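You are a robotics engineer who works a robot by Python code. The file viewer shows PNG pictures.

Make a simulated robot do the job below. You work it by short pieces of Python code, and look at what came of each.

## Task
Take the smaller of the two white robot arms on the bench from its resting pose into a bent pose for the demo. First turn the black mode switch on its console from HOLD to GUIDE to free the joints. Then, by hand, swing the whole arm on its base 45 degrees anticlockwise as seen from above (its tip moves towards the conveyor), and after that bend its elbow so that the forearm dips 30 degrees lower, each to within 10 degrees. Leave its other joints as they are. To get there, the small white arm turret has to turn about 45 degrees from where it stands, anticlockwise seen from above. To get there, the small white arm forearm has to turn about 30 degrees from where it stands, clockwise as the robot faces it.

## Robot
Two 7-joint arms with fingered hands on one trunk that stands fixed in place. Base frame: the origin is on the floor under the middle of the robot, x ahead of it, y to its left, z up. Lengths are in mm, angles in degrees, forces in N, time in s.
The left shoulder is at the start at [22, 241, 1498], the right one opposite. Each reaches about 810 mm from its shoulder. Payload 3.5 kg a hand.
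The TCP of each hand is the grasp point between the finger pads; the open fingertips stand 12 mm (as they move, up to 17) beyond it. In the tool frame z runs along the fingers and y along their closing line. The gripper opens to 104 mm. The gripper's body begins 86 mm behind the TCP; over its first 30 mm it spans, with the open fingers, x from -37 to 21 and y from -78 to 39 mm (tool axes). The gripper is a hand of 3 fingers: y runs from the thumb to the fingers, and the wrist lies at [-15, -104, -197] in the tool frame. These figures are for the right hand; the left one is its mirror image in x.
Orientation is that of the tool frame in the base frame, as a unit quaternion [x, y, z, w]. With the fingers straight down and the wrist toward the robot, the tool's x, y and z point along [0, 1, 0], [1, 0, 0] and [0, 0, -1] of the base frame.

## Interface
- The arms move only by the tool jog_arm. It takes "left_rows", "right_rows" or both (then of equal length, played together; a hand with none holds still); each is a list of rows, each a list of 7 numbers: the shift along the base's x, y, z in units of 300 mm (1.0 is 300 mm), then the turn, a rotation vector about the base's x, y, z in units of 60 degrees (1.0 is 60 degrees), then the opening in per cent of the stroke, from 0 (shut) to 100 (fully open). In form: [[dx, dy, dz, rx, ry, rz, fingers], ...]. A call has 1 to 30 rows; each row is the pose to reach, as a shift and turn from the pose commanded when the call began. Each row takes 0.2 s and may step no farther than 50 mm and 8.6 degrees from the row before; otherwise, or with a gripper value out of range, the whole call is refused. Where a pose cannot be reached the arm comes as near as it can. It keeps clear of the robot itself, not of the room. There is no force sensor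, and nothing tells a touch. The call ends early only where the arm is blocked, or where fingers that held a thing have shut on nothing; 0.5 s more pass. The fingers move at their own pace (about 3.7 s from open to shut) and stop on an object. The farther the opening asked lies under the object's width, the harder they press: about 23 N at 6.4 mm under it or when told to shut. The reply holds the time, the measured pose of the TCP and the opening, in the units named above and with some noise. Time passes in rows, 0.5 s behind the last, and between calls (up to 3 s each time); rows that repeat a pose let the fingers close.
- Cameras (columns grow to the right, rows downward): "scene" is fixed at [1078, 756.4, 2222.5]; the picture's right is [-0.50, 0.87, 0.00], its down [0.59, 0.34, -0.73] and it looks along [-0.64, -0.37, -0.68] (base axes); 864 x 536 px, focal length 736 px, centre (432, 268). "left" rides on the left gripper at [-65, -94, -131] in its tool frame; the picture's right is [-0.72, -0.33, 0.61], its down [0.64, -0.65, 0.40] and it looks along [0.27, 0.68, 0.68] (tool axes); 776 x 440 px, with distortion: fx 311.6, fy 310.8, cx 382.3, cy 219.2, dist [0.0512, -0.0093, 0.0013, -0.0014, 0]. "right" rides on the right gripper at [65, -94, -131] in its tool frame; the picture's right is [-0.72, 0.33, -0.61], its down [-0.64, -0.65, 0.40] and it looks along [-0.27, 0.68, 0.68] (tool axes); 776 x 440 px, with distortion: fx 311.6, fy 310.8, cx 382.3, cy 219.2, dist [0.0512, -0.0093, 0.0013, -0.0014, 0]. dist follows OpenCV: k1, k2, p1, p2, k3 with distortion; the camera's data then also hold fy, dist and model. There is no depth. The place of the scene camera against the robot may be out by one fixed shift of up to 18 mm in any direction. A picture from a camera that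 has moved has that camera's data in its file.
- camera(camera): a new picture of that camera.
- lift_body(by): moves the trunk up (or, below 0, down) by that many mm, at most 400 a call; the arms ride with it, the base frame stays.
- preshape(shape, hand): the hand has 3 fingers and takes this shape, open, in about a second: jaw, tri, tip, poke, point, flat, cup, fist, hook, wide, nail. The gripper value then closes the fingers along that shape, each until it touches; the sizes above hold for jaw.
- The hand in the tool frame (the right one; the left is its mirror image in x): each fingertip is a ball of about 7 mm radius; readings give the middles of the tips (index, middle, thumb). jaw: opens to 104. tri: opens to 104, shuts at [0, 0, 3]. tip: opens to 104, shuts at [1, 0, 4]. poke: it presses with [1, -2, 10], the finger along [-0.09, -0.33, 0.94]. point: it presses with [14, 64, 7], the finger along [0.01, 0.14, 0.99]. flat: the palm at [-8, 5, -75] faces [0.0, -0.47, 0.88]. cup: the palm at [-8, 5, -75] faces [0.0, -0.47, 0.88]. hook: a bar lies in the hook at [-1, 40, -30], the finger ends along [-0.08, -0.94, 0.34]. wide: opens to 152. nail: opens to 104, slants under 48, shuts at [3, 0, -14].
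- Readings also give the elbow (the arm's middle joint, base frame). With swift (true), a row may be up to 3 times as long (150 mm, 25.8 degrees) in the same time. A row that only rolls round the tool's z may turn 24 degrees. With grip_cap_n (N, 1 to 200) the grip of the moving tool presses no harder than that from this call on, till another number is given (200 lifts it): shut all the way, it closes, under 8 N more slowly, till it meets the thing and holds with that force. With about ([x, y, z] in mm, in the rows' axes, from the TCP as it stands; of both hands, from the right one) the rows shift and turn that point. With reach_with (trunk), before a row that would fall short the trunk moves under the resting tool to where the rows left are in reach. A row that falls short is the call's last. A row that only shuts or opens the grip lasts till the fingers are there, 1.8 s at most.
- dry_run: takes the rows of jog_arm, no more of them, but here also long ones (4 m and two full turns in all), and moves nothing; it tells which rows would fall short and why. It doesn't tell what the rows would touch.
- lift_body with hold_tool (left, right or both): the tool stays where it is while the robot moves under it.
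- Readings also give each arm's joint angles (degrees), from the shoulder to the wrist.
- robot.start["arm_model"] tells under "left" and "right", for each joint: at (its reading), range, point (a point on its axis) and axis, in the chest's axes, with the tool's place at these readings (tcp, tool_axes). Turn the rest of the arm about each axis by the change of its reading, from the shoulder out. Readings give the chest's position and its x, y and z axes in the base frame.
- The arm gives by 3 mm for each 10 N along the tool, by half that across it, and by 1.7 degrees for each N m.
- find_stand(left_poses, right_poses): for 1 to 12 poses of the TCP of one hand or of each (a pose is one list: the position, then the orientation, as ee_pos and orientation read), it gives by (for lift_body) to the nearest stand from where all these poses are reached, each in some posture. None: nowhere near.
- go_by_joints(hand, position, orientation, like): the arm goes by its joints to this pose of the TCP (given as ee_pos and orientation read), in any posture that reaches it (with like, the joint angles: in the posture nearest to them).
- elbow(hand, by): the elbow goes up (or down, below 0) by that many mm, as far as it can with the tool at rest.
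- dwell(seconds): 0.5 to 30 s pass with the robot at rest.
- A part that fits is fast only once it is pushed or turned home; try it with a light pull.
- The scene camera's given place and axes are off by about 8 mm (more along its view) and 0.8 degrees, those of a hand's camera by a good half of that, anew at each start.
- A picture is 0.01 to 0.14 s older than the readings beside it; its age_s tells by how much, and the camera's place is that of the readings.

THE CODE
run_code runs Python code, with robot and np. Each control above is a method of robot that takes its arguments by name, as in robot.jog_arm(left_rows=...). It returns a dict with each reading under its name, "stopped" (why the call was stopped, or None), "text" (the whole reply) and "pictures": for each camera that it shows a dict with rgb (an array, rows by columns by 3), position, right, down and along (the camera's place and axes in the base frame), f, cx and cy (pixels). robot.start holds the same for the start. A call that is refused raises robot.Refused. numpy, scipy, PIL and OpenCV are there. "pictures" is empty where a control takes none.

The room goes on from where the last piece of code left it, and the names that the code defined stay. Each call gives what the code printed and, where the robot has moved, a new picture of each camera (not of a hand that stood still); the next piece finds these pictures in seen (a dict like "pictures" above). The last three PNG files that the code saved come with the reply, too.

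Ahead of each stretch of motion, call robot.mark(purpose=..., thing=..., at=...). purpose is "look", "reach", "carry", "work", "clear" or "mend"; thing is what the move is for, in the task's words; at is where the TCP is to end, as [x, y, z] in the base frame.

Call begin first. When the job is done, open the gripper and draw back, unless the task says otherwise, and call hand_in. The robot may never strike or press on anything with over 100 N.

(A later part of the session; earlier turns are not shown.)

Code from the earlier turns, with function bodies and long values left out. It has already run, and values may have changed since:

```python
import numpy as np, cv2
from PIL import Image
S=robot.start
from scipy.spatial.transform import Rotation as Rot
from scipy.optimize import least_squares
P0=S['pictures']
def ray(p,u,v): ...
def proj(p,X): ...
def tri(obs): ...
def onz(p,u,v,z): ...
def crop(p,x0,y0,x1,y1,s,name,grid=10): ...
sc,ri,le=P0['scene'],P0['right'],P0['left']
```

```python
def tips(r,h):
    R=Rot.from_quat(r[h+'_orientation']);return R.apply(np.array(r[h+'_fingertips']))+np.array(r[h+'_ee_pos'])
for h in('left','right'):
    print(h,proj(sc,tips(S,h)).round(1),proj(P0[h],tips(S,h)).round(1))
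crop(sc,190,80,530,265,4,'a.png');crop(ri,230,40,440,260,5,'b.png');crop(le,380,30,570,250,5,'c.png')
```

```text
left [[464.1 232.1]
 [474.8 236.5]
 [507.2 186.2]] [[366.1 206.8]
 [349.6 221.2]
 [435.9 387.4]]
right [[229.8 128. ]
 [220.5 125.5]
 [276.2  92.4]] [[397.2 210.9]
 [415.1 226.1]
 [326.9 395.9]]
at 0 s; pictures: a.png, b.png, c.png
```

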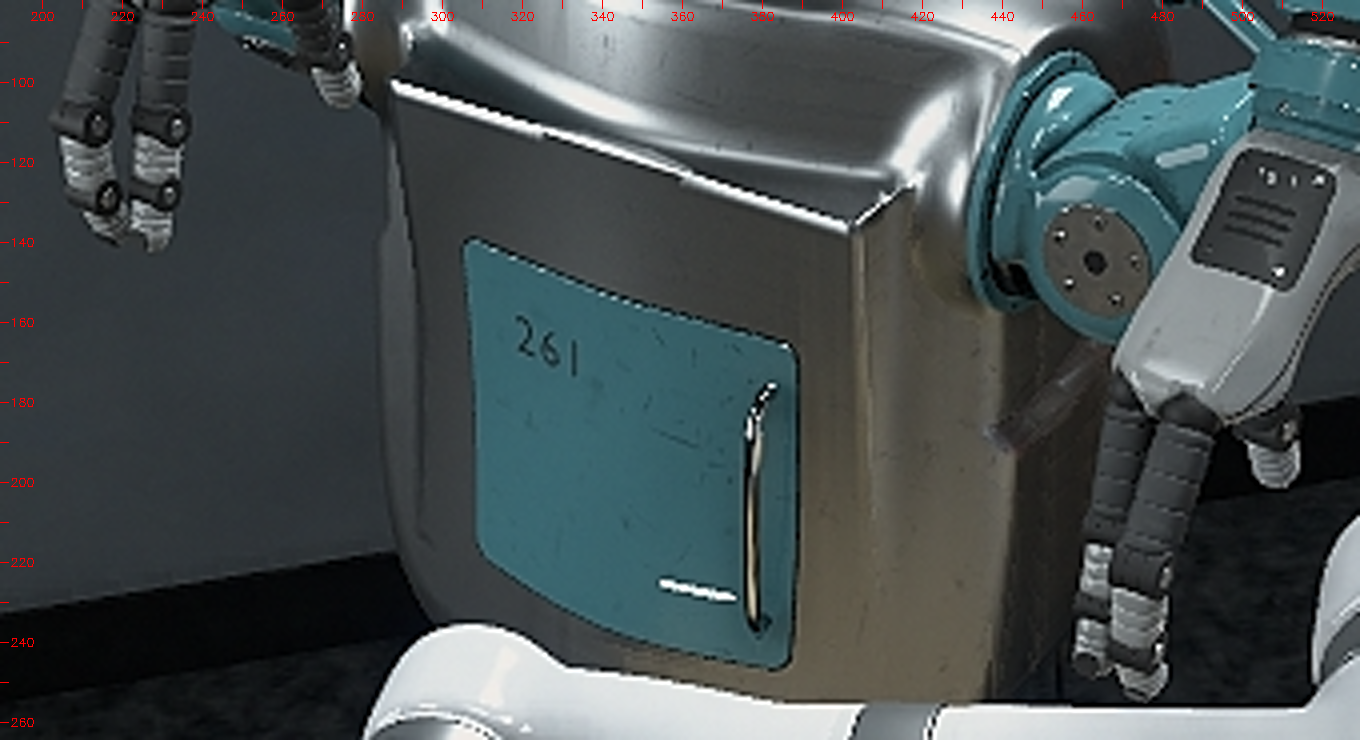

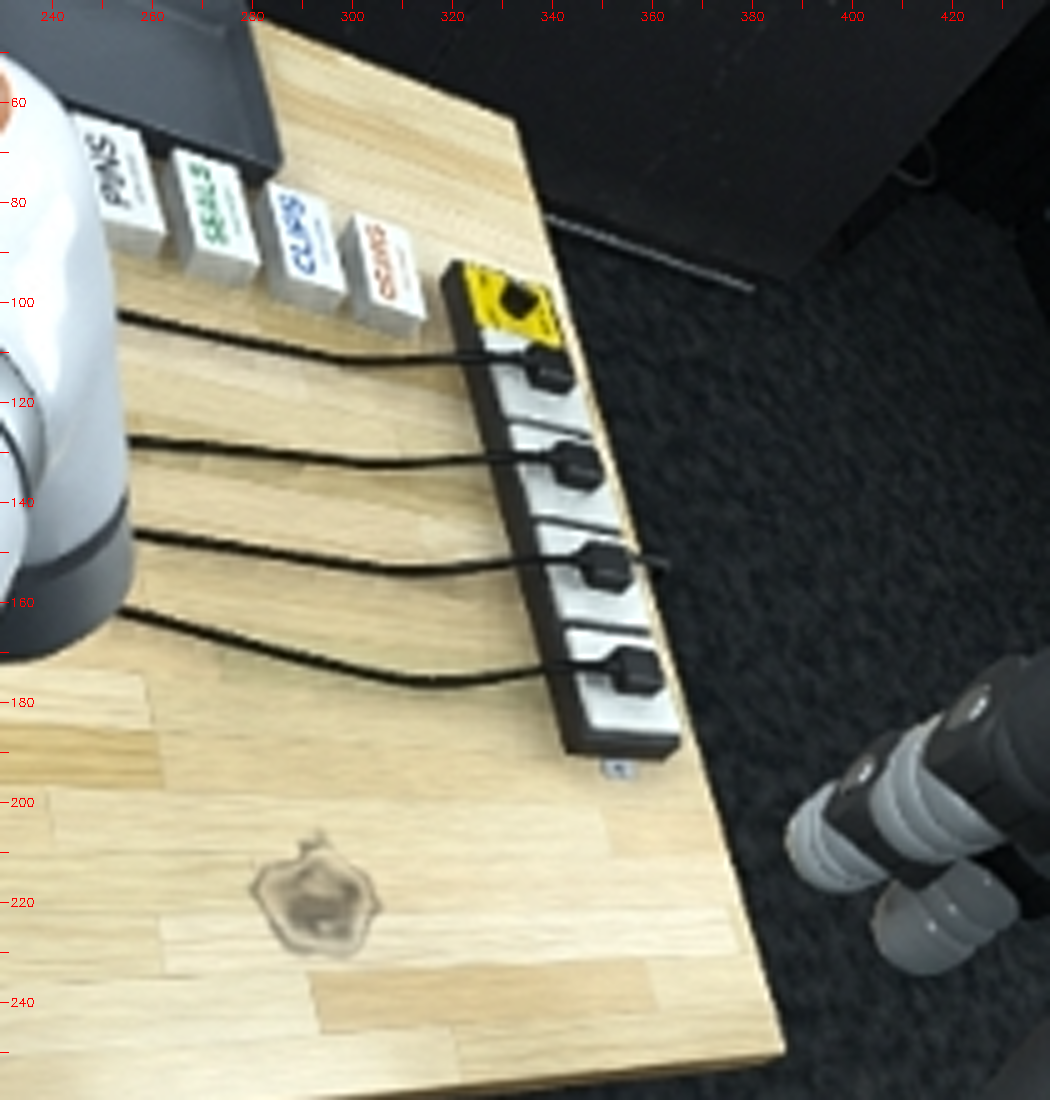

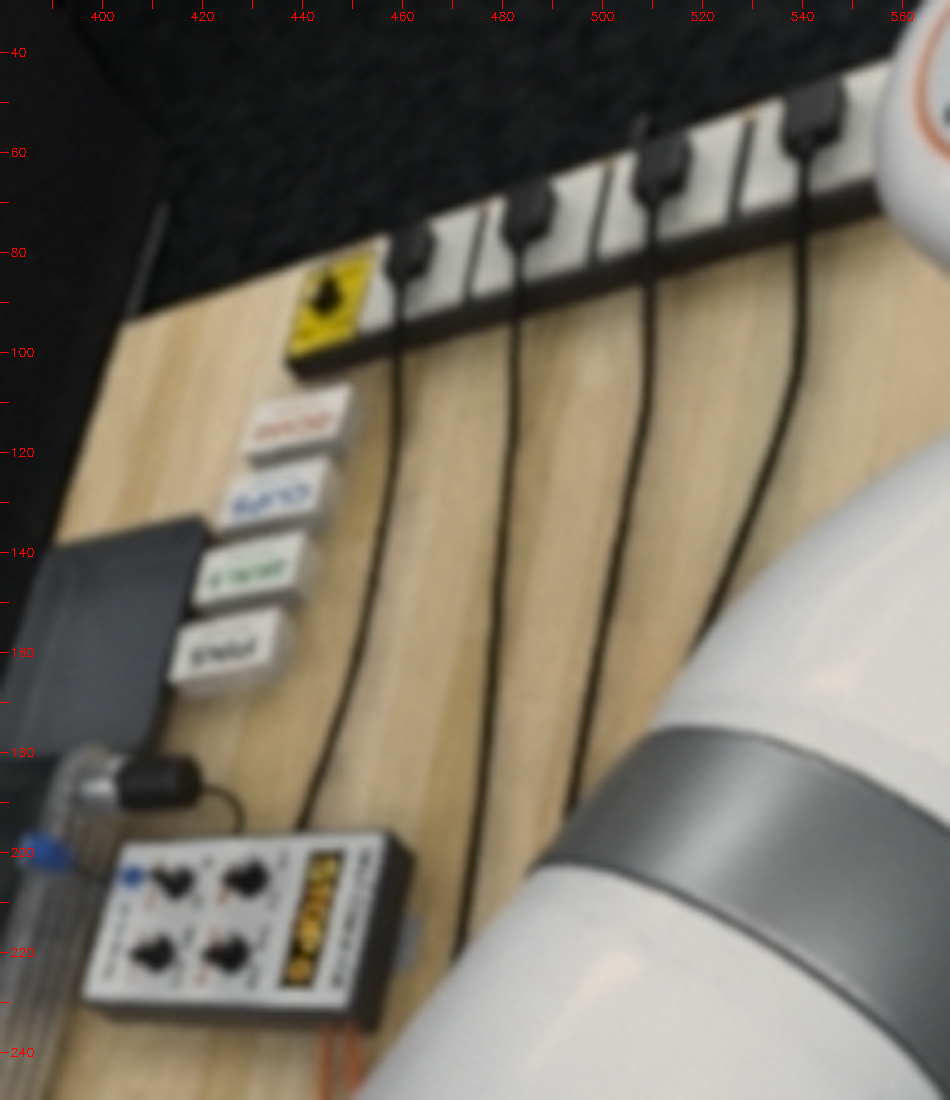

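```python
def corr(p,c):
    # c: 3 shift (camera axes), 3 rotvec (deg, camera axes)
    M=np.stack([p['right'],p['down'],p['along']],1).astype(float)
    U,_,Vt=np.linalg.svd(M);M=U@Vt
    q=dict(p);q['position']=np.array(p['position'])+M@c[:3]
    M2=M@Rot.from_rotvec(np.radians(c[3:])).as_matrix()
    q['right'],q['down'],q['along']=M2.T
    return q
views={'s0':('scene',sc),'r0':('right',ri),'l0':('left',le)}
obs={
'pnl':{'s0':(397.6,468.4),'r0':(52.7,273.2),'l0':(658.3,319.8)},
'pfl':{'s0':(410.2,513.8),'r0':(54.2,222.5),'l0':(591.7,307.5)},
'pnr':{'s0':(274.5,496.8),'r0':(205.3,259.5),'l0':(660,203.2)},
'dnl':{'s0':(367.4,503.5),'r0':(108,240.5),'l0':(618.8,276.3)},
'dfl':{'s0':(369.8,515.9),'r0':(107.5,228.3),'l0':(602.5,275)},
'dnr':{'s0':(317.4,515.1),'r0':(165.7,238.2),'l0':(621.2,234.5)},
'dfr':{'s0':(319.5,527.9),'r0':(164.7,227),'l0':(605.5,234)},
'blue':{'s0':(349.6,493.4),'r0':(126.8,250.7),'l0':(636.5,264.7)},
'green':{'s0':(329.6,497.9),'r0':(150.5,249.2),'l0':(637,246.8)},
'white':{'s0':(312.5,501.6),'r0':(169.3,248),'l0':(637.3,231.5)},
'estop':{'s0':(295.1,507.1),'r0':(187.8,235.7),'l0':(625.8,213)},
'grom':{'s0':(428.5,512.1),'r0':(23.3,238.2),'l0':(602.8,332.5)},
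'tab':{'s0':(409.8,499.1),'r0':(45.8,253.8),'l0':(624.7,322.5)},
'w1':{'s0':(302.9,274.1),'r0':(199,63),'l0':(605.8,37.7)},
'w2':{'s0':(288.2,280.1),'r0':(224.7,55.5),'l0':(588.3,19)},
'w3':{'s0':(304.6,288.8),'r0':(196.3,45.5),'l0':(570.8,51.8)},
'bpc':{'s0':(514.2,530.8),'l0':(552.4,393.1)},
'bcorner':{'r0':(332.3,63.3),'l0':(404.5,94)},
'yk':{'r0':(333.3,99.3),'l0':(444.7,88.8)},
'yc':{'r0':(322.3,92.5),'l0':(437.7,101.3)},
'cblue':{'r0':(183.5,44.5),'l0':(406,205)},
'ccorner':{'r0':(142,28.3),'l0':(396.3,229)},
'ncorner':{'r0':(386.5,250),'l0':(674.5,0.8)},
}
known=[('s0',tips(S,'left')[i],uv,2.0) for i,uv in enumerate([(462.5,243),(475,249),(508,196)])]+\
      [('s0',tips(S,'right')[i],uv,2.0) for i,uv in enumerate([(227,137),(217,135),(275,102)])]+\
      [('r0',tips(S,'right')[i],uv,3.0) for i,uv in enumerate([(396,209),(413.5,225)])]+\
      [('l0',tips(S,'left')[i],uv,3.0) for i,uv in enumerate([(367,213),(349,229)])]
def BA():
    names=list(obs);cams=['scene','right','left']
    X0=np.array([tri([(views[v][1],*uv) for v,uv in obs[n].items()])[0] for n in names])
    sig=np.array([[10,10,14,.6,.6,.6],[3,3,4,.35,.35,.35],[3,3,4,.35,.35,.35]])
    def f(x):
        C=x[:18].reshape(3,6);X=x[18:].reshape(-1,3)
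        V={v:corr(p,C[cams.index(c)]) for v,(c,p) in views.items()}
        r=[(C/sig).ravel()]
        for n,Xi in zip(names,X):
            for v,uv in obs[n].items(): r.append((proj(V[v],Xi)[0]-uv)/0.6)
        for v,Xk,uv,s in known: r.append((proj(V[v],Xk)[0]-uv)/s)
        return np.concatenate(r)
    s=least_squares(f,np.r_[np.zeros(18),X0.ravel()],loss='soft_l1',f_scale=2)
    C=dict(zip(cams,s.x[:18].reshape(3,6)));X=dict(zip(names,s.x[18:].reshape(-1,3)))
    return C,X,s
C,X,s=BA()
np.set_printoptions(precision=2,suppress=True,linewidth=160)
print(C);print(np.sqrt(np.mean(s.fun[18:]**2)),np.abs(s.fun).max())
for n in X:print(n,X[n])
print(s.fun[-20:])
```

```text
{'scene': array([ 4.39, -8.49, 14.73,  0.4 , -0.23,  0.22]), 'right': array([ 0.97,  0.71,  2.77, -0.16,  0.03, -0.31]), 'left': array([ 0.1 , -3.19,  1.08,  0.1 , -0.26,  0.35])}
0.2503500161389646 1.063020256066239
pnl [399.14 283.31 946.67]
pfl [470.94 354.81 947.38]
pnr [569.46 112.26 947.54]
dnl [493.31 273.24 947.6 ]
dfl [512.16 292.32 947.97]
dnr [559.7  205.92 947.64]
dfr [578.72 225.14 948.45]
blue [493.9  234.4  951.92]
green [521.04 207.22 952.62]
white [544.32 184.06 954.24]
estop [579.39 174.11 979.08]
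grom [431.69 372.36 908.65]
tab [427.23 327.35 911.3 ]
w1 [ 495.45  210.7  1513.97]
w2 [ 519.97  204.55 1520.04]
w3 [ 514.59  227.72 1509.93]
bpc [385.1  533.01 910.09]
bcorner [1646.18  310.25  917.34]
yk [1409.39  189.58  944.78]
yc [1407.46  239.62  929.11]
cblue [1057.77  578.57  952.14]
ccorner [1003.61  656.83  946.84]
ncorner [1002.85 -338.11  904.95]
[ 0.72  0.11 -0.07 -0.64 -0.13  0.02  0.01  0.55  0.3   0.3  -0.43 -0.18 -0.04 -0.01  0.13 -0.17  0.09 -0.28  0.58 -0.81]
at 0 s; pictures: none, as the robot has not moved
```

```python
scC,riC,leC=corr(sc,C['scene']),corr(ri,C['right']),corr(le,C['left'])
a=onz(leC,545.9,396.1,912);b=onz(leC,487.7,374.8,912);print('plate screws',a,b,np.linalg.norm(a-b))
print('flange bolts',onz(leC,513.3,386.7,920),onz(leC,536.3,412,920))
pts=np.array([onz(leC,u,v,918)[:2] for u,v in [(489,388),(497,383.5),(506,382),(516,384),(526,390),(535,402),(541,417),(543,430)]])
s_=least_squares(lambda x:np.linalg.norm(pts-x[:2],axis=1)-x[2],[385,630,60]);print('flange',s_.x,s_.fun)
print('knob base',onz(scC,383.3,487,953),onz(riC,81.6,253,953),onz(leC,634,296.5,953))
print('white line inner',tri([(scC,383,482.3),(riC,81.4,248.3),(leC,631.7,293.6)]))
print('white line outer',tri([(scC,383.8,488),(riC,81.7,242.7),(leC,623.7,292.5)]))
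print('bar rear',tri([(scC,381.4,475.3),(riC,81.5,256.5)]))
for n,uv in dict(guide=(65,241.5),hold=(81.5,236),run=(97,240)).items(): print(n,onz(riC,*uv,947.5))
print('bench edge',onz(scC,142,535,902),onz(scC,813,379,902),onz(riC,0,290,902),onz(leC,669,400,902))
# top-down rectification
def ortho(p,z,x0=-300,x1=1700,y0=-500,y1=1500,res=2):
    xs=np.arange(x1,x0,-res);ys=np.arange(y1,y0,-res)
    G=np.stack(np.meshgrid(xs,ys,indexing='ij'),-1).reshape(-1,2);G=np.c_[G,np.full(len(G),z)]
    uv=proj(p,G);d=G-p['position'];ok=(d@p['along'])/np.linalg.norm(d,axis=1)>0.55;uv[~ok]=-10
    uv=uv.reshape(len(xs),len(ys),2).astype(np.float32)
    return cv2.remap(p['rgb'],uv[...,0],uv[...,1],cv2.INTER_LINEAR)
Image.fromarray(np.hstack([ortho(p,905,res=3) for p in (scC,leC,riC)])).save('a.png')
crop(sc,760,340,864,536,6,'b.png')
```

```text
plate screws [385.84 548.04 912.  ] [476.34 638.79 912.  ] 128.1657804192396
flange bolts [428.03 596.92 920.  ] [369.86 582.6  920.  ]
flange [386.69 637.84  64.92] [ 0.36 -0.79 -0.34  0.62  1.23 -0.87 -1.15  0.93]
knob base [451.01 283.22 953.  ] [448.73 281.31 953.  ] [448.56 282.52 953.  ]
white line inner (array([451. , 283.6, 970.2]), [0.1, 0.3, 0.3])
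white line outer (array([459.8, 291.5, 969.1]), [0.5, 0.3, 0.2])
bar rear (array([439.7, 272.4, 969.5]), [0.1, 0.1])
guide [452.52 316.19 947.5 ]
hold [475.11 307.93 947.5 ]
run [483.38 285.71 947.5 ]
bench edge [740.89 -78.86 902.  ] [-289.41  961.98  902.  ] [348.63 322.48 902.  ] [297.84 367.26 902.  ]
at 0 s; pictures: b.png
```

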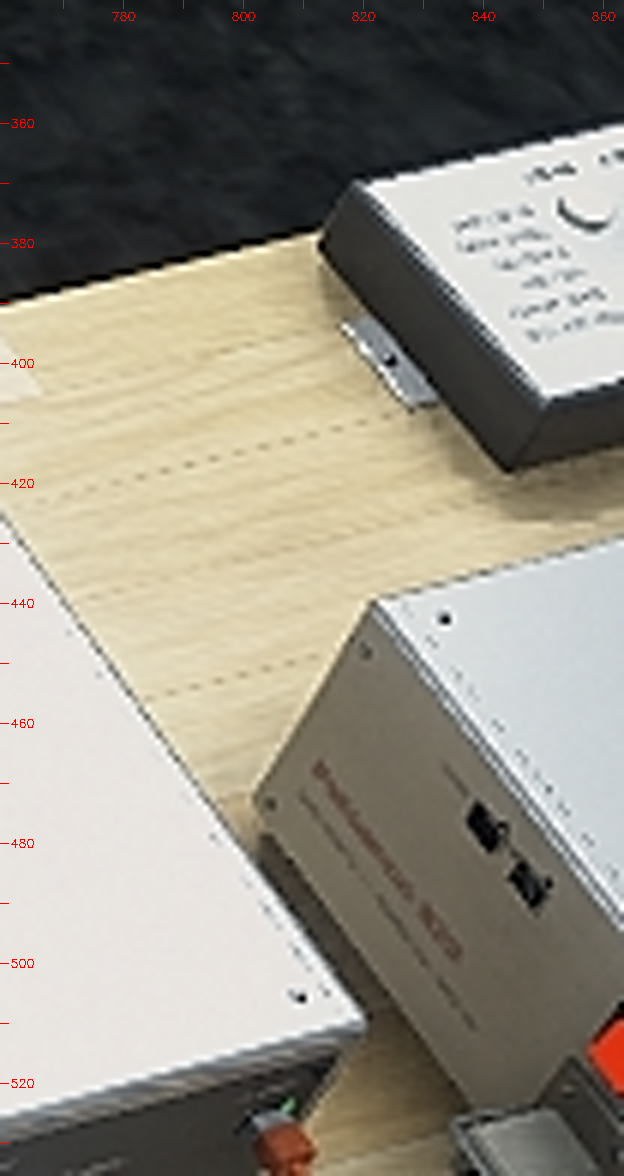

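```python
crop(le,370,150,630,400,5,'a.png');crop(le,500,0,776,260,5,'b.png');crop(ri,0,0,270,200,5,'c.png')
```

```text
at 0 s; pictures: a.png, b.png, c.png
```

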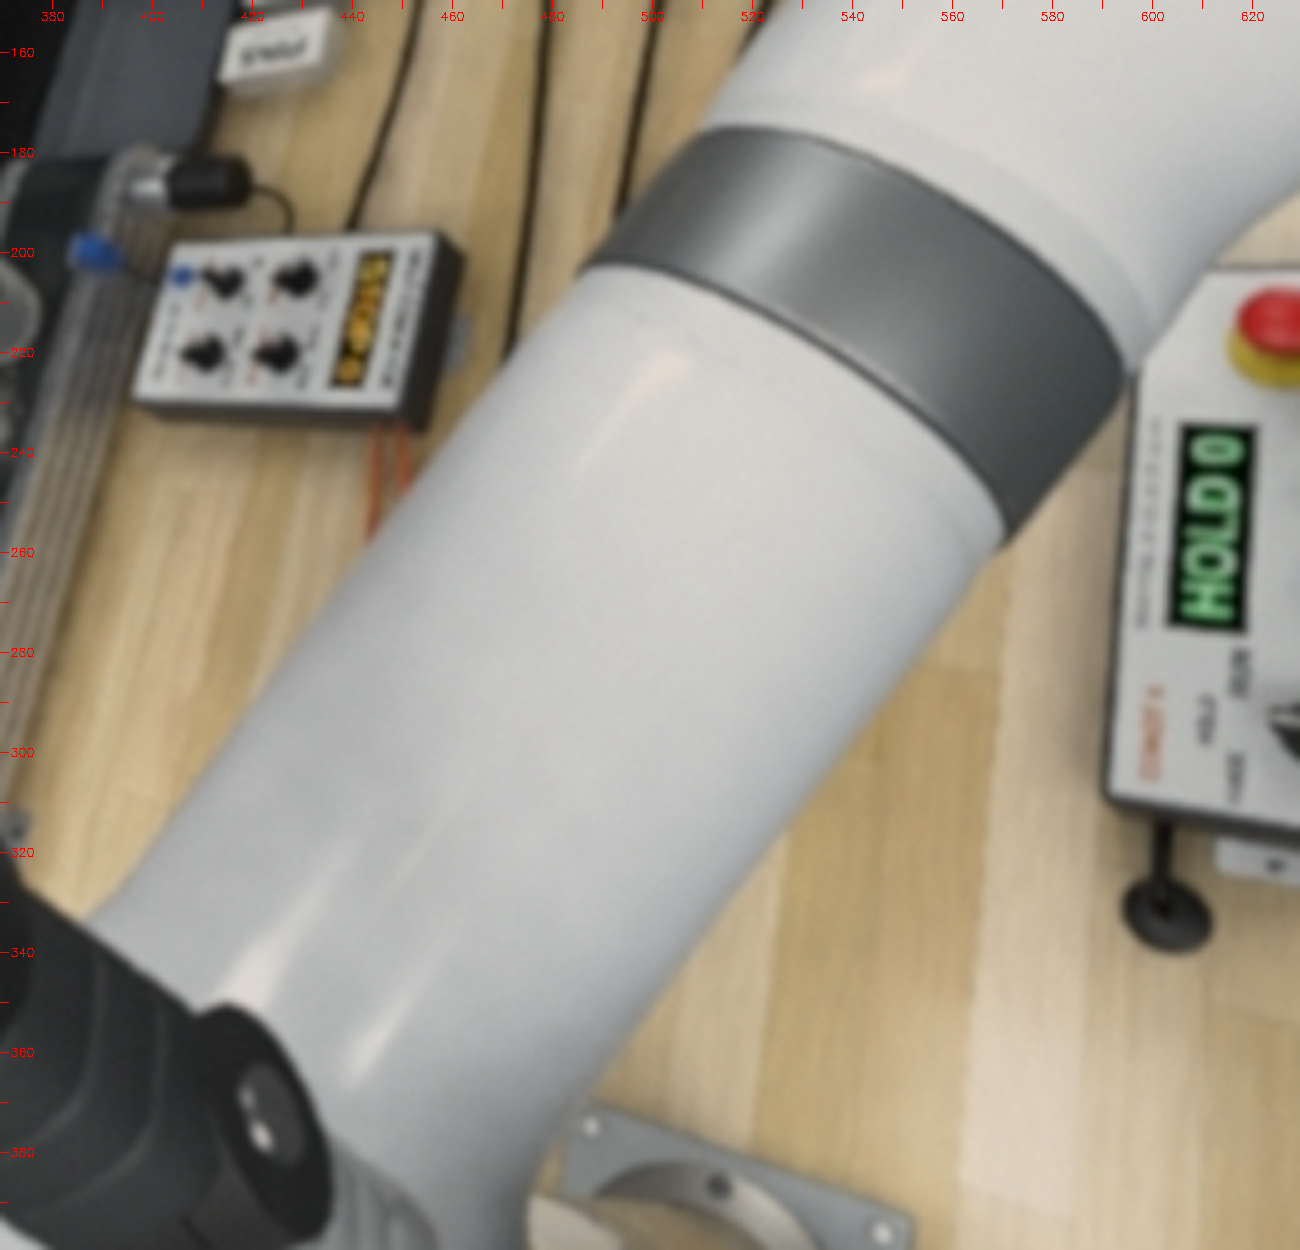

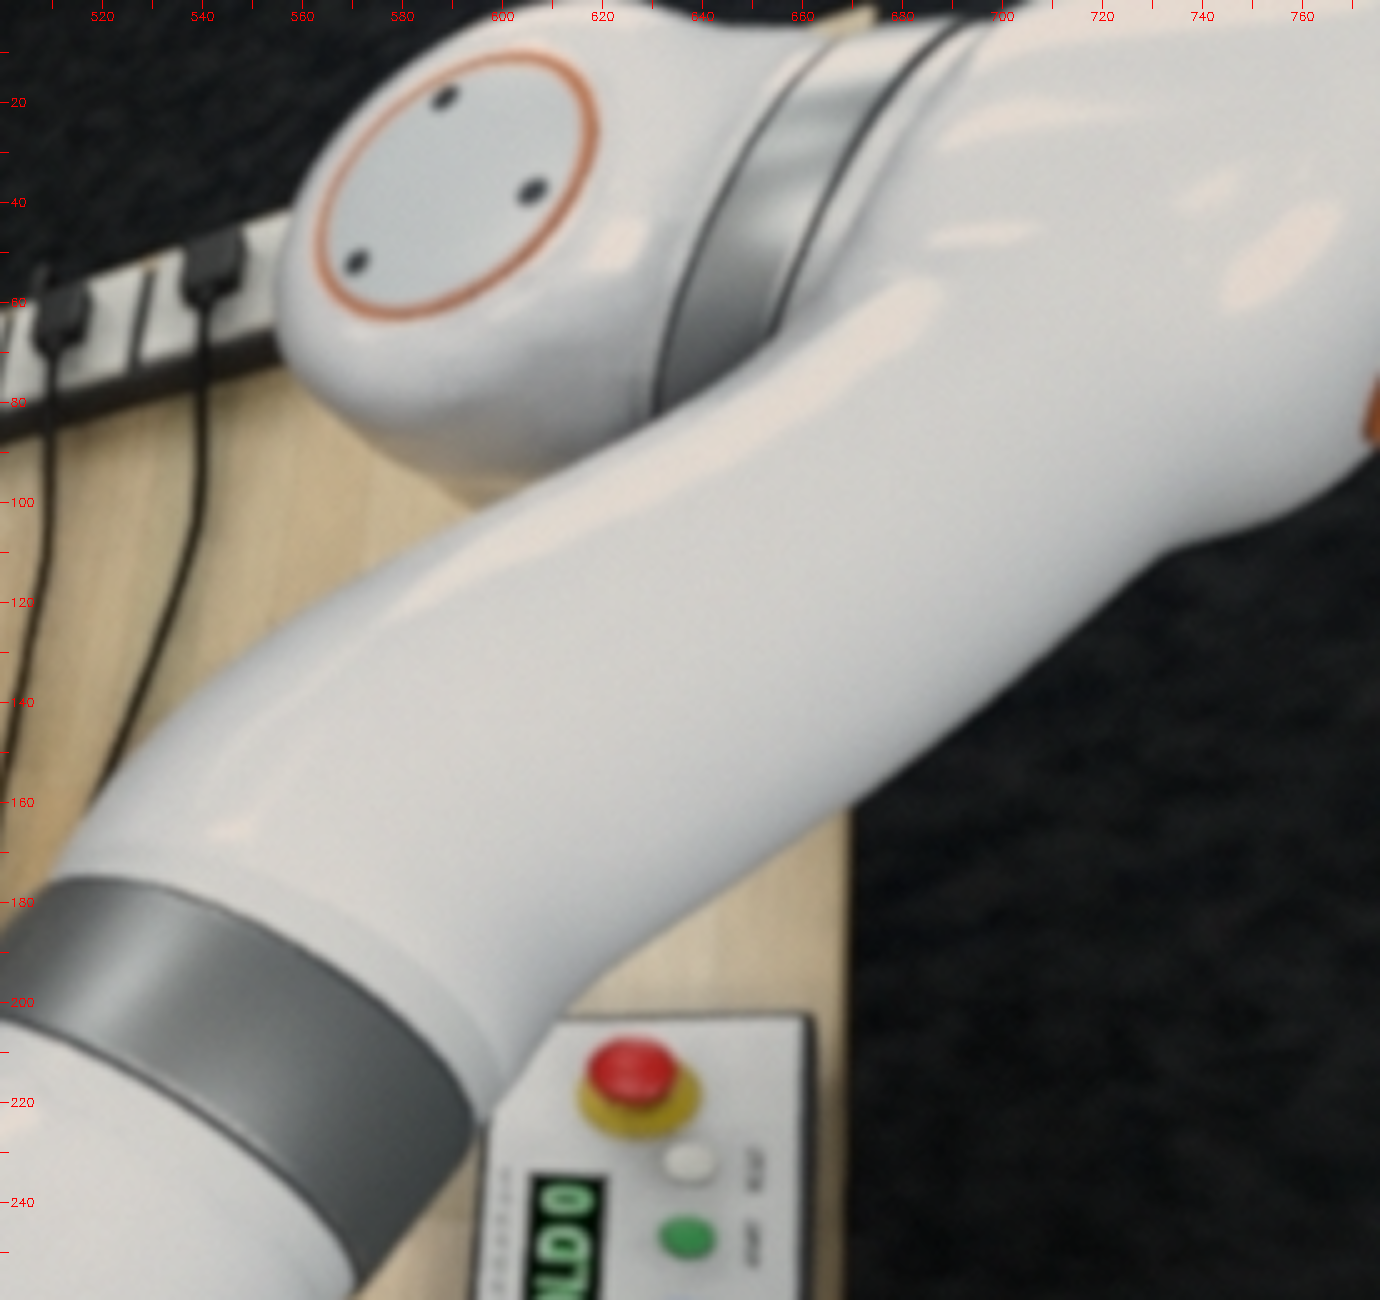

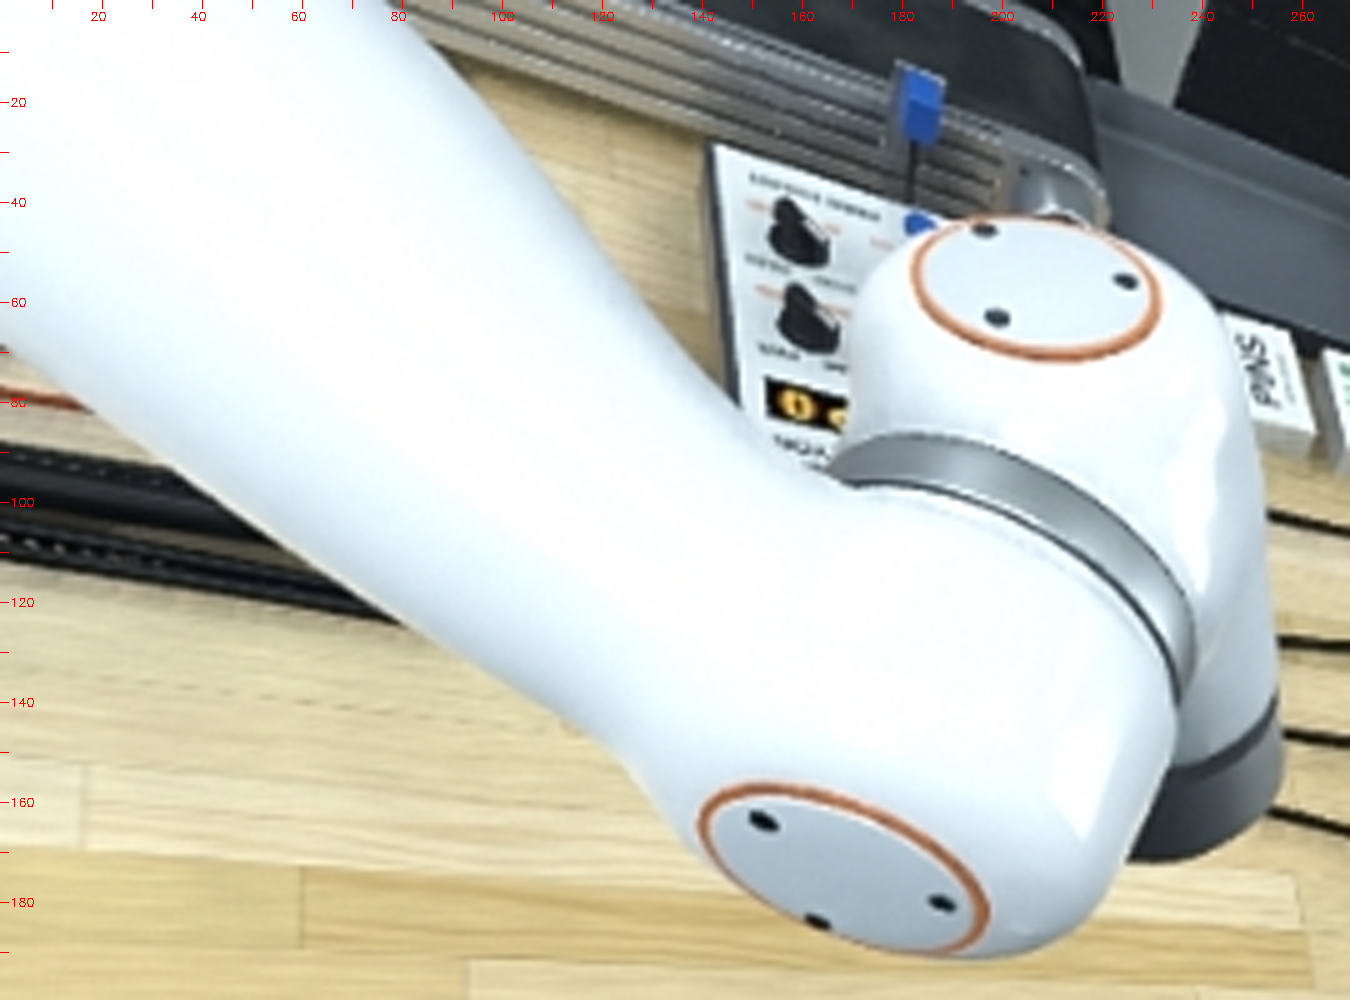

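```python
def linedist(o,d,c,a):
    n=np.cross(d,a);return abs((o-c)@n)/np.linalg.norm(n)
def circ_res(p,uv,c,a,r):
    a=a/np.linalg.norm(a);e1=np.cross(a,[0.1,0.2,1]);e1/=np.linalg.norm(e1);e2=np.cross(a,e1)
    t=np.linspace(0,2*np.pi,721);q=proj(p,c+r*(np.outer(np.cos(t),e1)+np.outer(np.sin(t),e2)))
    uv=np.array(uv,float);i=np.argmin(np.linalg.norm(q[:-1]-uv,axis=1));tt=q[i+1]-q[i];tt/=np.linalg.norm(tt)
    dd=uv-q[i];return tt[0]*dd[1]-tt[1]*dd[0]
def dirv(az,el):
    az,el=np.radians([az,el]);return np.array([np.cos(az)*np.cos(el),np.sin(az)*np.cos(el),np.sin(el)])
sil=[(scC,430,255.8),(scC,510,256.3),(scC,430,308.6),(scC,510,309.6),
     (leC,470,223.5),(leC,443.5,258),(leC,408,307),(leC,558,274.5),(leC,527,315.5),(leC,500,350)]
ringA=[(scC,419.8,282),(scC,421,266),(scC,421,300),(leC,500,203),(leC,530,215),(leC,560,239)]   # elbow side of the steel band
ringB=[(scC,399.7,282),(scC,401.5,266),(scC,400.5,300),(leC,522,174.5),(leC,552,185),(leC,584,208)]
cap=[(scC,526,302),(scC,544,289),(scC,563.7,303.5),(scC,546,316),(scC,531,293.5),(scC,558,294),(scC,532,311.5),(scC,558,312.5)]
elbsil=[(scC,581.5,275),(scC,581.5,285),(scC,517.5,243),(scC,584,235)]
elbring=[(scC,547,237.6),(scC,530,242),(scC,570,245),(leC,465,412),(leC,472,410),(leC,432,436)]
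def fA(x):
    E=x[:3];az,el,r,sa,sb,rr,cd,cr,er,rd,rr2=x[3:]
    f=dirv(az,el);n=dirv(az+90,0)
    res=[linedist(*ray(p,u,v),E,f)-r for p,u,v in sil]
    res+=[circ_res(p,(u,v),E+sa*f,f,rr) for p,u,v in ringA]+[circ_res(p,(u,v),E+sb*f,f,rr) for p,u,v in ringB]
    res+=[circ_res(p,(u,v),E+cd*n,n,cr) for p,u,v in cap]
    res+=[0.5*(linedist(*ray(p,u,v),E,n)-er) for p,u,v in elbsil]
    res+=[circ_res(p,(u,v),E+rd*n,n,rr2) for p,u,v in elbring]
    return np.array(res)
sA=least_squares(fA,[410,560,1400,-73,12,38,170,200,37,55,26,45,-45,44]);print(sA.x);print(sA.fun)
E0=sA.x[:3];az0,el0=sA.x[3:5];B=np.array([386.3,638.3,905])
f0=dirv(az0,el0);n0=dirv(az0+90,0);h0=dirv(az0,0);up0=np.cross(f0,n0)
print('elbow rel base',(E0-B)@h0,(E0-B)@n0,up0)
W=(X['w1']+X['w2']+X['w3'])/3;print('wrist cap',W,(W-E0)@f0,(W-E0)@n0,(W-E0)@up0,'az',np.degrees(np.arctan2(*(W-B)[1::-1])))
nw=np.cross(X['w2']-X['w1'],X['w3']-X['w1']);nw/=np.linalg.norm(nw);print(nw,nw@f0,nw@n0,nw@up0)
# shoulder
shr=[(scC,592,400.7),(scC,570,405.5),(scC,614,408),(scC,561,413),(scC,621,415)]
def fS(x):
    return np.array([circ_res(p,(u,v),np.array([B[0],B[1],x[0]])+x[1]*n0+x[3]*h0,n0,x[2]) for p,u,v in shr]+[(x[1]+60)/5])
sS=least_squares(fS,[1150,-60,50,0]);print(sS.x,sS.fun)
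print(proj(scC,[[B[0],B[1],z] for z in (1000,1050,1100,1150)]))
```

```text
[ 371.88  519.36 1463.38  -76.5    13.66   38.36  176.42  202.59   61.45  -42.32   27.07   48.24   -4.77  147.28]
[ -4.22  35.27  -2.69 -34.85  -3.13   0.52   4.75   1.87   1.69   0.8    1.03  -0.64  -6.82  -1.73   1.72  -2.02   2.3    0.76  -5.6    2.11  -1.32   3.37
  -1.86  -0.36   2.71   0.35  -3.37   1.69  -0.25   0.87  -0.94   0.59   5.96  -5.61   2.64  -3.68   1.08  -0.11  -3.59   3.61]
elbow rel base 112.28585416999951 -41.78818205696774 [-0.06  0.23  0.97]
wrist cap [ 510.    214.32 1514.65] 331.6569479188584 63.106155639404214 -27.866005599551205 az -73.73437044221028
[-0.14  0.37  0.92] -0.16287536928122978 -0.04501605412549527 0.9856191804913669
[ 8751.9    -60.1  -7809.54  2281.91] [-7.73 -2.07 -1.37  5.78  5.39 -0.02]
[[571.87 533.8 ]
 [575.45 519.33]
 [579.22 504.06]
 [583.21 487.93]]
at 0 s; pictures: none, as the robot has not moved
```

```python
def sld(o,d,c,a):
    n=np.cross(d,a);return ((o-c)@n)/np.linalg.norm(n)
m1,_=tri([(scC,421,282),(leC,528,231)]);print(m1,_)
sA=least_squares(fA,[*(m1-170*dirv(-73,10)),-73,10,35,170,195,34,55,26,42,-45,41]);print(sA.x);print(sA.fun)
E0=sA.x[:3];az0,el0=sA.x[3:5]
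f0=dirv(az0,el0);n0=dirv(az0+90,0);h0=dirv(az0,0);up0=np.cross(f0,n0)
print('elbow rel base',(E0-B)@h0,(E0-B)@n0,up0)
print('wrist cap',W,(W-E0)@f0,(W-E0)@n0,(W-E0)@up0);print(nw@f0,nw@n0,nw@up0)
```

```text
[ 409.2  355.7 1495. ] [2.8, 2.8]
[ 349.18  518.07 1519.25  -69.28   -7.26   36.94  170.92  199.3    34.47   37.38  -24.8    47.41  -48.68   42.15]
[ 0.44  0.55  0.67 -0.42  0.24 -0.05 -1.63  0.47  0.27 -0.55  0.04 -0.29 -0.22 -0.37 -0.35  0.89 -0.1   0.05 -1.02 -1.    0.7   0.6   0.49  0.37 -0.24  0.11
 -0.05 -0.42  0.03 -0.27 -0.21 -0.08 -0.73  1.01  0.04 -0.17  0.13  0.02 -0.02 -0.  ]
elbow rel base 99.32194665526868 -77.24753951334469 [ 0.04 -0.12  0.99]
wrist cap [ 510.    214.32 1514.65] 338.8475515029435 42.96265791154966 38.521936864445905
-0.5066551584661111 0.004485913648011819 0.8621371277113765
at 0 s; pictures: none, as the robot has not moved
```

```python
def fS(x):
    return np.array([circ_res(p,(u,v),np.array([B[0],B[1],x[0]])+x[1]*n0+x[3]*h0,n0,x[2]) for p,u,v in shr]+[(x[0]-1220)/5])
sS=least_squares(fS,[1220,-70,50,0]);print(sS.x,sS.fun)
for uv in [(549.5,465),(631,462),(551,503),(607,515),(545,528),(601,533)]:
    print(uv,sld(*ray(scC,*uv),B,np.array([0,0,1.])))
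# wrist-side cap seen by the right camera, and wrist ring
wc=[(riC,139.7,165),(riC,152,156.7),(riC,180,164),(riC,196,181),(riC,185,189.5),(riC,150,177.7),(leC,773,85)]
wr=[(riC,180,96),(riC,210,106.5),(riC,230,126),(leC,655,61),(leC,668,32),(leC,686,8),(scC,298,258.3),(scC,284,262.5),(scC,315,265)]
def fW(x):
    c=E0+x[0]*f0+x[1]*up0
    return np.array([circ_res(p,(u,v),c+x[2]*n0,n0,x[3]) for p,u,v in wc]+[circ_res(p,(u,v),c+x[4]*n0,n0,x[5]) for p,u,v in wr])
sW=least_squares(fW,[360,0,-60,22,0,32]);print(sW.x,sW.fun)
Wc=E0+sW.x[0]*f0
tipc=[(scC,256,341),(scC,265,350.5),(scC,280,353.5),(scC,294,348),(riC,228,171.5),(riC,245,168),(riC,254,160)]
sT=least_squares(lambda x:[circ_res(p,(u,v),W-x[0]*nw,nw,x[1]) for p,u,v in tipc],[160,30]);print(sT.x,sT.fun,W-sT.x[0]*nw)
def circ(c,a,r,n=48):
    a=a/np.linalg.norm(a);e1=np.cross(a,[0.1,0.2,1]);e1/=np.linalg.norm(e1);e2=np.cross(a,e1)
    t=np.linspace(0,2*np.pi,n+1);return c+r*(np.outer(np.cos(t),e1)+np.outer(np.sin(t),e2))
def draw(p,curves,name=None,s=2,col=(255,0,0)):
    im=cv2.resize(p['rgb'],None,fx=s,fy=s,interpolation=cv2.INTER_CUBIC).copy()
    for c in curves:
        d=c-p['position'];ok=(d@p['along'])/np.linalg.norm(d,axis=1)>0.5
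        q=((proj(p,c)+.5)*s)
        for i in range(len(c)-1):
            if ok[i] and ok[i+1]: cv2.line(im,tuple(q[i].astype(int).tolist()),tuple(q[i+1].astype(int).tolist()),col,1,cv2.LINE_AA)
    if name:Image.fromarray(im).save(name)
    return im
cur=[circ(E0+s*f0,f0,37) for s in (60,100,140,171,199)]+[circ(E0+37.4*n0,n0,24.8),circ(E0-48.7*n0,n0,42),circ(Wc+sW.x[2]*n0,n0,sW.x[3]),circ(W,nw,21),circ(W-sT.x[0]*nw,nw,sT.x[1])]+[circ(np.array([B[0],B[1],z]),np.array([0,0,1.]),r) for z,r in((918,65),(1075,48),(1220,58))]
draw(scC,cur,'a.png');draw(leC,cur,'b.png');
```

```text
[1220.    -83.08   50.4    -2.48] [ 0.38 -0.41 -0.11  0.16 -0.01 -0.  ]
(549.5, 465) -59.18920050905165
(631, 462) 58.05661531367148
(551, 503) -45.39287298507002
(607, 515) 47.15836375925721
(545, 528) -47.203232109912186
(601, 533) 46.27244121796044
[359.23  -0.47 -70.44  21.08  -8.63  34.61] [ 0.11 -0.02 -0.46  0.5  -0.43 -0.12 -0.08  0.78 -0.12  0.33 -0.24 -0.27 -0.26  0.65  0.17 -0.11]
[132.34  33.31] [-0.18  0.31 -0.31  0.3   0.05  0.13 -0.25] [ 527.88  165.39 1393.  ]
at 0 s; pictures: a.png, b.png
```

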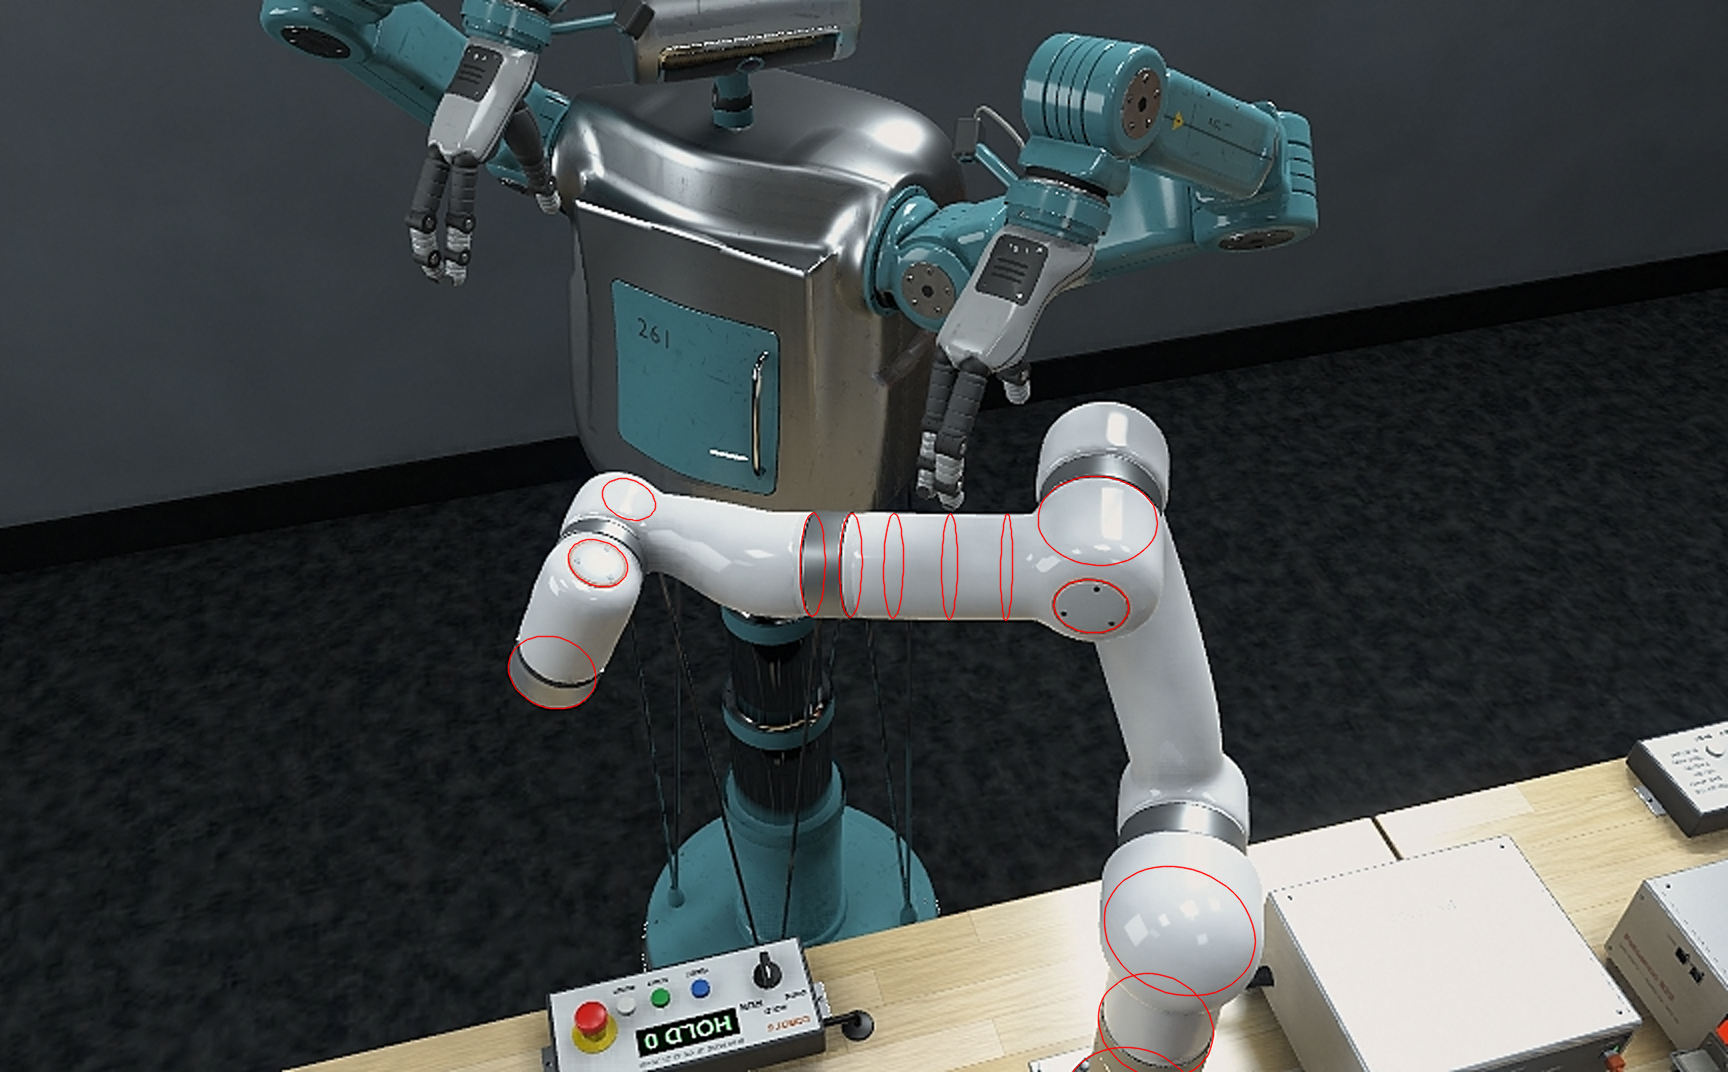

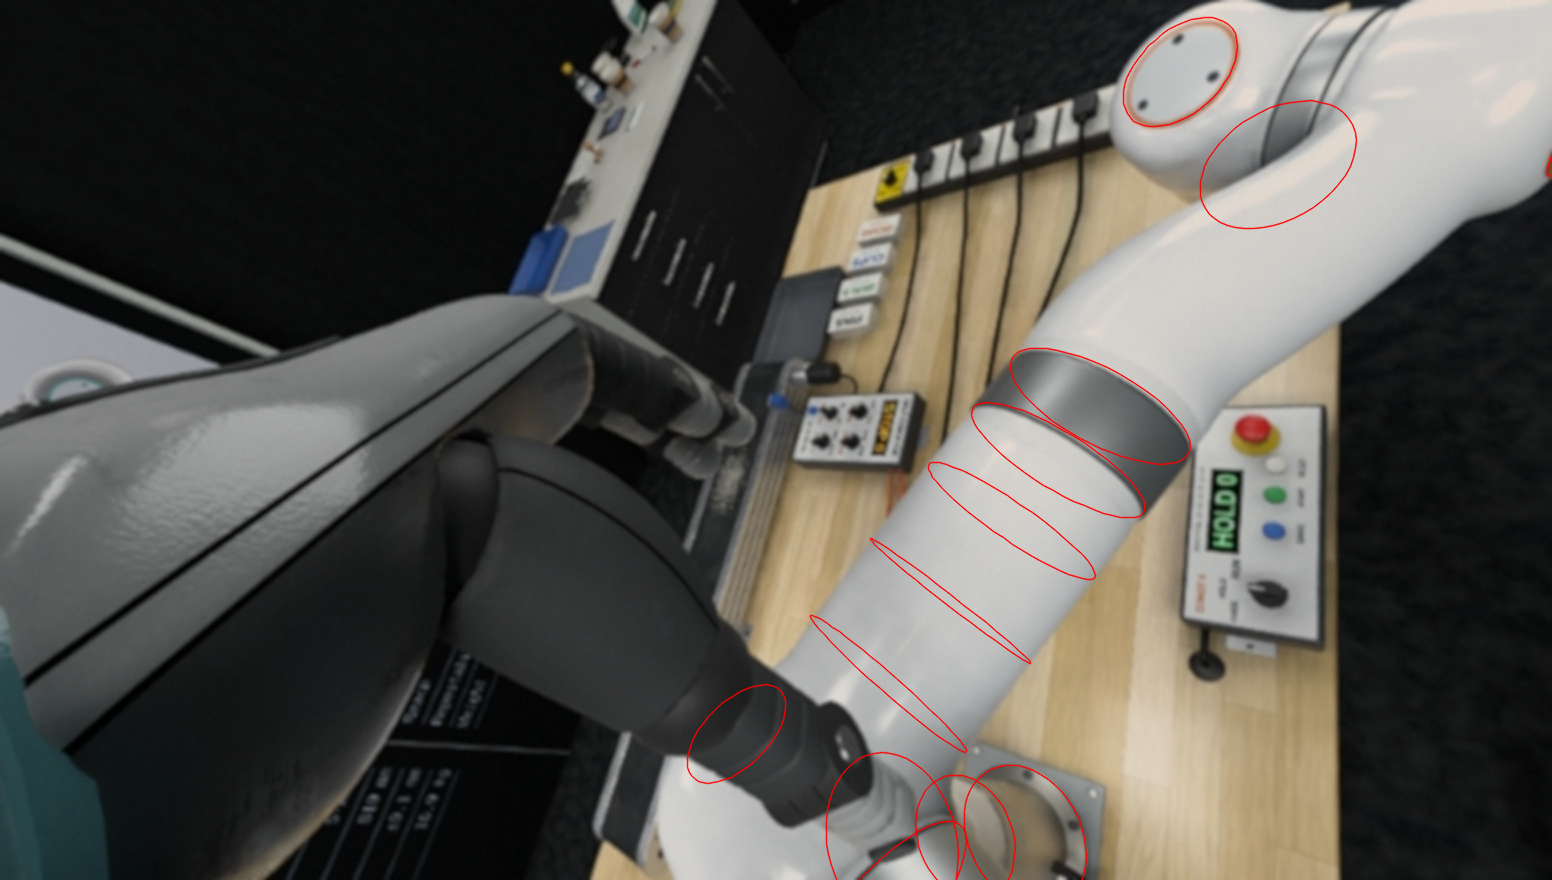

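```python
AM=S['arm_model']['left']
def chest(r): return np.array(r['chest position']),np.array(r['chest axes']).T
CH=chest(S)
_ax=np.array(AM['axis']);_ax/=np.linalg.norm(_ax,axis=1)[:,None];_pt=np.array(AM['point']);_at=np.array(AM['at']);RNG=np.array(AM['range'])
def rod(a,t):
    K=np.array([[0,-a[2],a[1]],[a[2],0,-a[0]],[-a[1],a[0],0]]);return np.eye(3)+np.sin(t)*K+(1-np.cos(t))*K@K
def fk(q,ch=None):
    cp,cR=ch or CH
    R=cR.copy();t=cp.copy();pts=[]
    for i in range(7):
        pts.append(R@_pt[i]+t)
        Ri=rod(_ax[i],np.radians(q[i]-_at[i]));t=t+R@(_pt[i]-Ri@_pt[i]);R=R@Ri
    return R@np.array(AM['tcp'])+t,R@np.array(AM['tool_axes']).T,np.array(pts)
print(fk(S['left_joint angles']))
def Rdown(az):
    y=dirv(az,0);z=np.array([0,0,-1.]);return np.stack([np.cross(y,z),y,z],1)
def rows_from(poses,p0,R0):
    return [[*((np.array(p)-p0)/300),*(np.degrees(Rot.from_matrix(R@R0.T).as_rotvec())/60),float(g)] for p,R,g in poses]
pS=np.array(S['left_ee_pos']);RS=Rot.from_quat(S['left_orientation']).as_matrix()
K=np.array([449.7,282.2,969.5])
way=[((320,260,1600),Rdown(-35),40),((320,220,1450),Rdown(-45),40),((330,220,1200),Rdown(-45),40),((449.7,282.2,1020),Rdown(-45),40),((449.7,282.2,965),Rdown(-45),40),((449.7,282.2,965),Rdown(0),40)]
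d=robot.dry_run(left_rows=rows_from(way,pS,RS));print(d)
```

```text
(array([ 368.44,  434.15, 1615.25]), array([[ 0.,  1., -0.],
       [ 1., -0., -0.],
       [-0., -0., -1.]]), array([[  21.93,  173.4 , 1497.17],
       [  21.95,  240.4 , 1497.17],
       [  19.06,  319.58, 1540.92],
       [  35.78,  496.93, 1657.69],
       [ 108.34,  498.79, 1716.85],
       [ 264.02,  449.3 , 1812.58],
       [ 297.11,  449.28, 1768.55]]))
{'stopped': None, 'text': 'left hand would fall short: row 4, 5, 6 (row 4: joint 1, 2 at its end (1 is at the shoulder); short by 107.0 mm and 0.0 degrees; another posture of the arm reaches the last pose; with reach_with the robot looks for a place from which the rows are in reach)\nleft fingertips at the last pose, as now bent (base frame): [[507.0, 277.0, 962.0], [508.0, 294.0, 961.0], [390.0, 283.0, 963.0]]', 'left hand would fall short': 'row 4, 5, 6 (row 4: joint 1, 2 at its end (1 is at the shoulder); short by 107.0 mm and 0.0 degrees; another posture of the arm reaches the last pose; with reach_with the robot looks for a place from which the rows are in reach)', 'left fingertips at the last pose, as now bent (base frame)': [[507.0, 277.0, 962.0], [508.0, 294.0, 961.0], [390.0, 283.0, 963.0]], 'pictures': {}}
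at 0 s; pictures: scene
```

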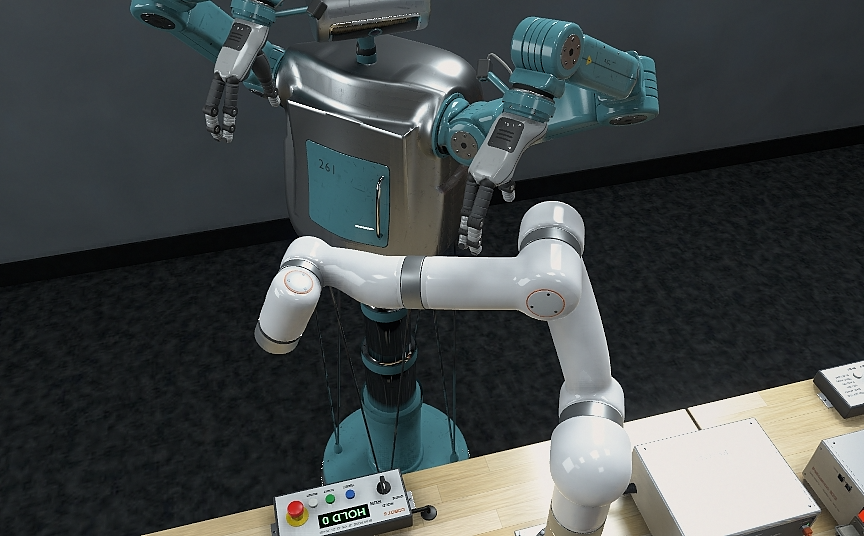

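```python
def ik(p,R,q0,w=0.02,ch=None,fix=None):
    def f(q):
        pp,RR,_=fk(q,ch)
        r=[pp-p,np.degrees(Rot.from_matrix(RR@R.T).as_rotvec())*5,w*(q-q0)]
        return np.concatenate(r)
    s=least_squares(f,np.clip(q0,RNG[:,0]+1.1,RNG[:,1]-1.1),bounds=(RNG[:,0]+1,RNG[:,1]-1),max_nfev=60)
    return s.x,np.linalg.norm(s.fun[:6])
rng=np.random.default_rng(0)
def allik(p,R,n=40,ch=None):
    out=[]
    for i in range(n):
        q,e=ik(np.array(p,float),R,rng.uniform(RNG[:,0],RNG[:,1]),w=0.01,ch=ch)
        if e<0.5 and all(np.abs(q-o).max()>12 for o in out):out.append(q)
    return sorted(out,key=lambda q:(q[5]>0,q[1]))
for nm,p,R in [('knob-45',K,Rdown(-45)),('knob0',K,Rdown(0))]:
    print(nm)
    for q in allik(p,R): print(q.round(0),fk(q)[2][3].round(0))
```

```text
knob-45
[  76.   -4.  146.   70.  -55.  -57. -145.] [ 309.  235. 1401.]
[ 14.  10.  11.  70.  41. -68. -67.] [ 120.  298. 1216.]
[ 13.  18.  -1.  70.  50. -62. -60.] [ 114.  335. 1225.]
[ 15.  26. -14.  70.  58. -55. -54.] [ 116.  367. 1239.]
[  76.   37. -146.   70. -117.  -13. -150.] [ 260.  407. 1413.]
[  74.   39. -139.   70. -132.  -10. -140.] [ 250.  417. 1406.]
[  70.   42. -132.   70. -156.   -8. -121.] [ 240.  426. 1398.]
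[ 27.  43. -50.  70.  79. -35. -43.] [ 144.  428. 1293.]
[ 44.  48. -83.  70.  98. -21. -42.] [ 180.  445. 1339.]
[ 63. -16. 117.  70. 144.  71.  49.] [ 281.  184. 1350.]
[  20.   -5.   35.   70. -158.   77.   98.] [ 147.  232. 1222.]
[ 76.  -4. 146.  70. 125.  57.  35.] [ 309.  235. 1401.]
[  14.   22.   -6.   70. -127.   59.  123.] [ 114.  348. 1230.]
[  16.   31.  -23.   70. -116.   50.  130.] [ 120.  388. 1251.]
[  76.   37. -146.   70.   63.   13.   30.] [ 260.  407. 1413.]
[  21.   38.  -37.   70. -108.   42.  134.] [ 132.  412. 1273.]
[  73.   40. -138.   70.   45.   10.   42.] [ 249.  418. 1405.]
[  68.   43. -128.   70.    7.    7.   74.] [ 234.  430. 1393.]
[ 42.  48. -79.  70. -85.  23. 138.] [ 175.  444. 1333.]
knob0
[  74.  -22.  138.   85.  -14.  -45. -124.] [ 291.  145. 1395.]
[ 14. -21.  39.  85.   0. -55. -44.] [ 113.  152. 1222.]
[  4.   2.   9.  85.   8. -53. -11.] [  71.  253. 1198.]
[  4.  12.  -3.  85.  10. -51.   2.] [  68.  300. 1204.]
[  77.   35. -145.   85.    1.  -34.  131.] [ 267.  398. 1416.]
[ 14.  37. -40.  85.  14. -45.  41.] [ 104.  407. 1258.]
[ 22.  42. -54.  85.  14. -42.  53.] [ 125.  427. 1282.]
[  62.   45. -116.   85.    8.  -36.  102.] [ 219.  435. 1375.]
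[ 39.  47. -82.  85.  13. -39.  74.] [ 166.  443. 1325.]
[ 47.  48. -94.  85.  11. -38.  84.] [ 185.  444. 1343.]
at 0 s; pictures: none, as the robot has not moved
```

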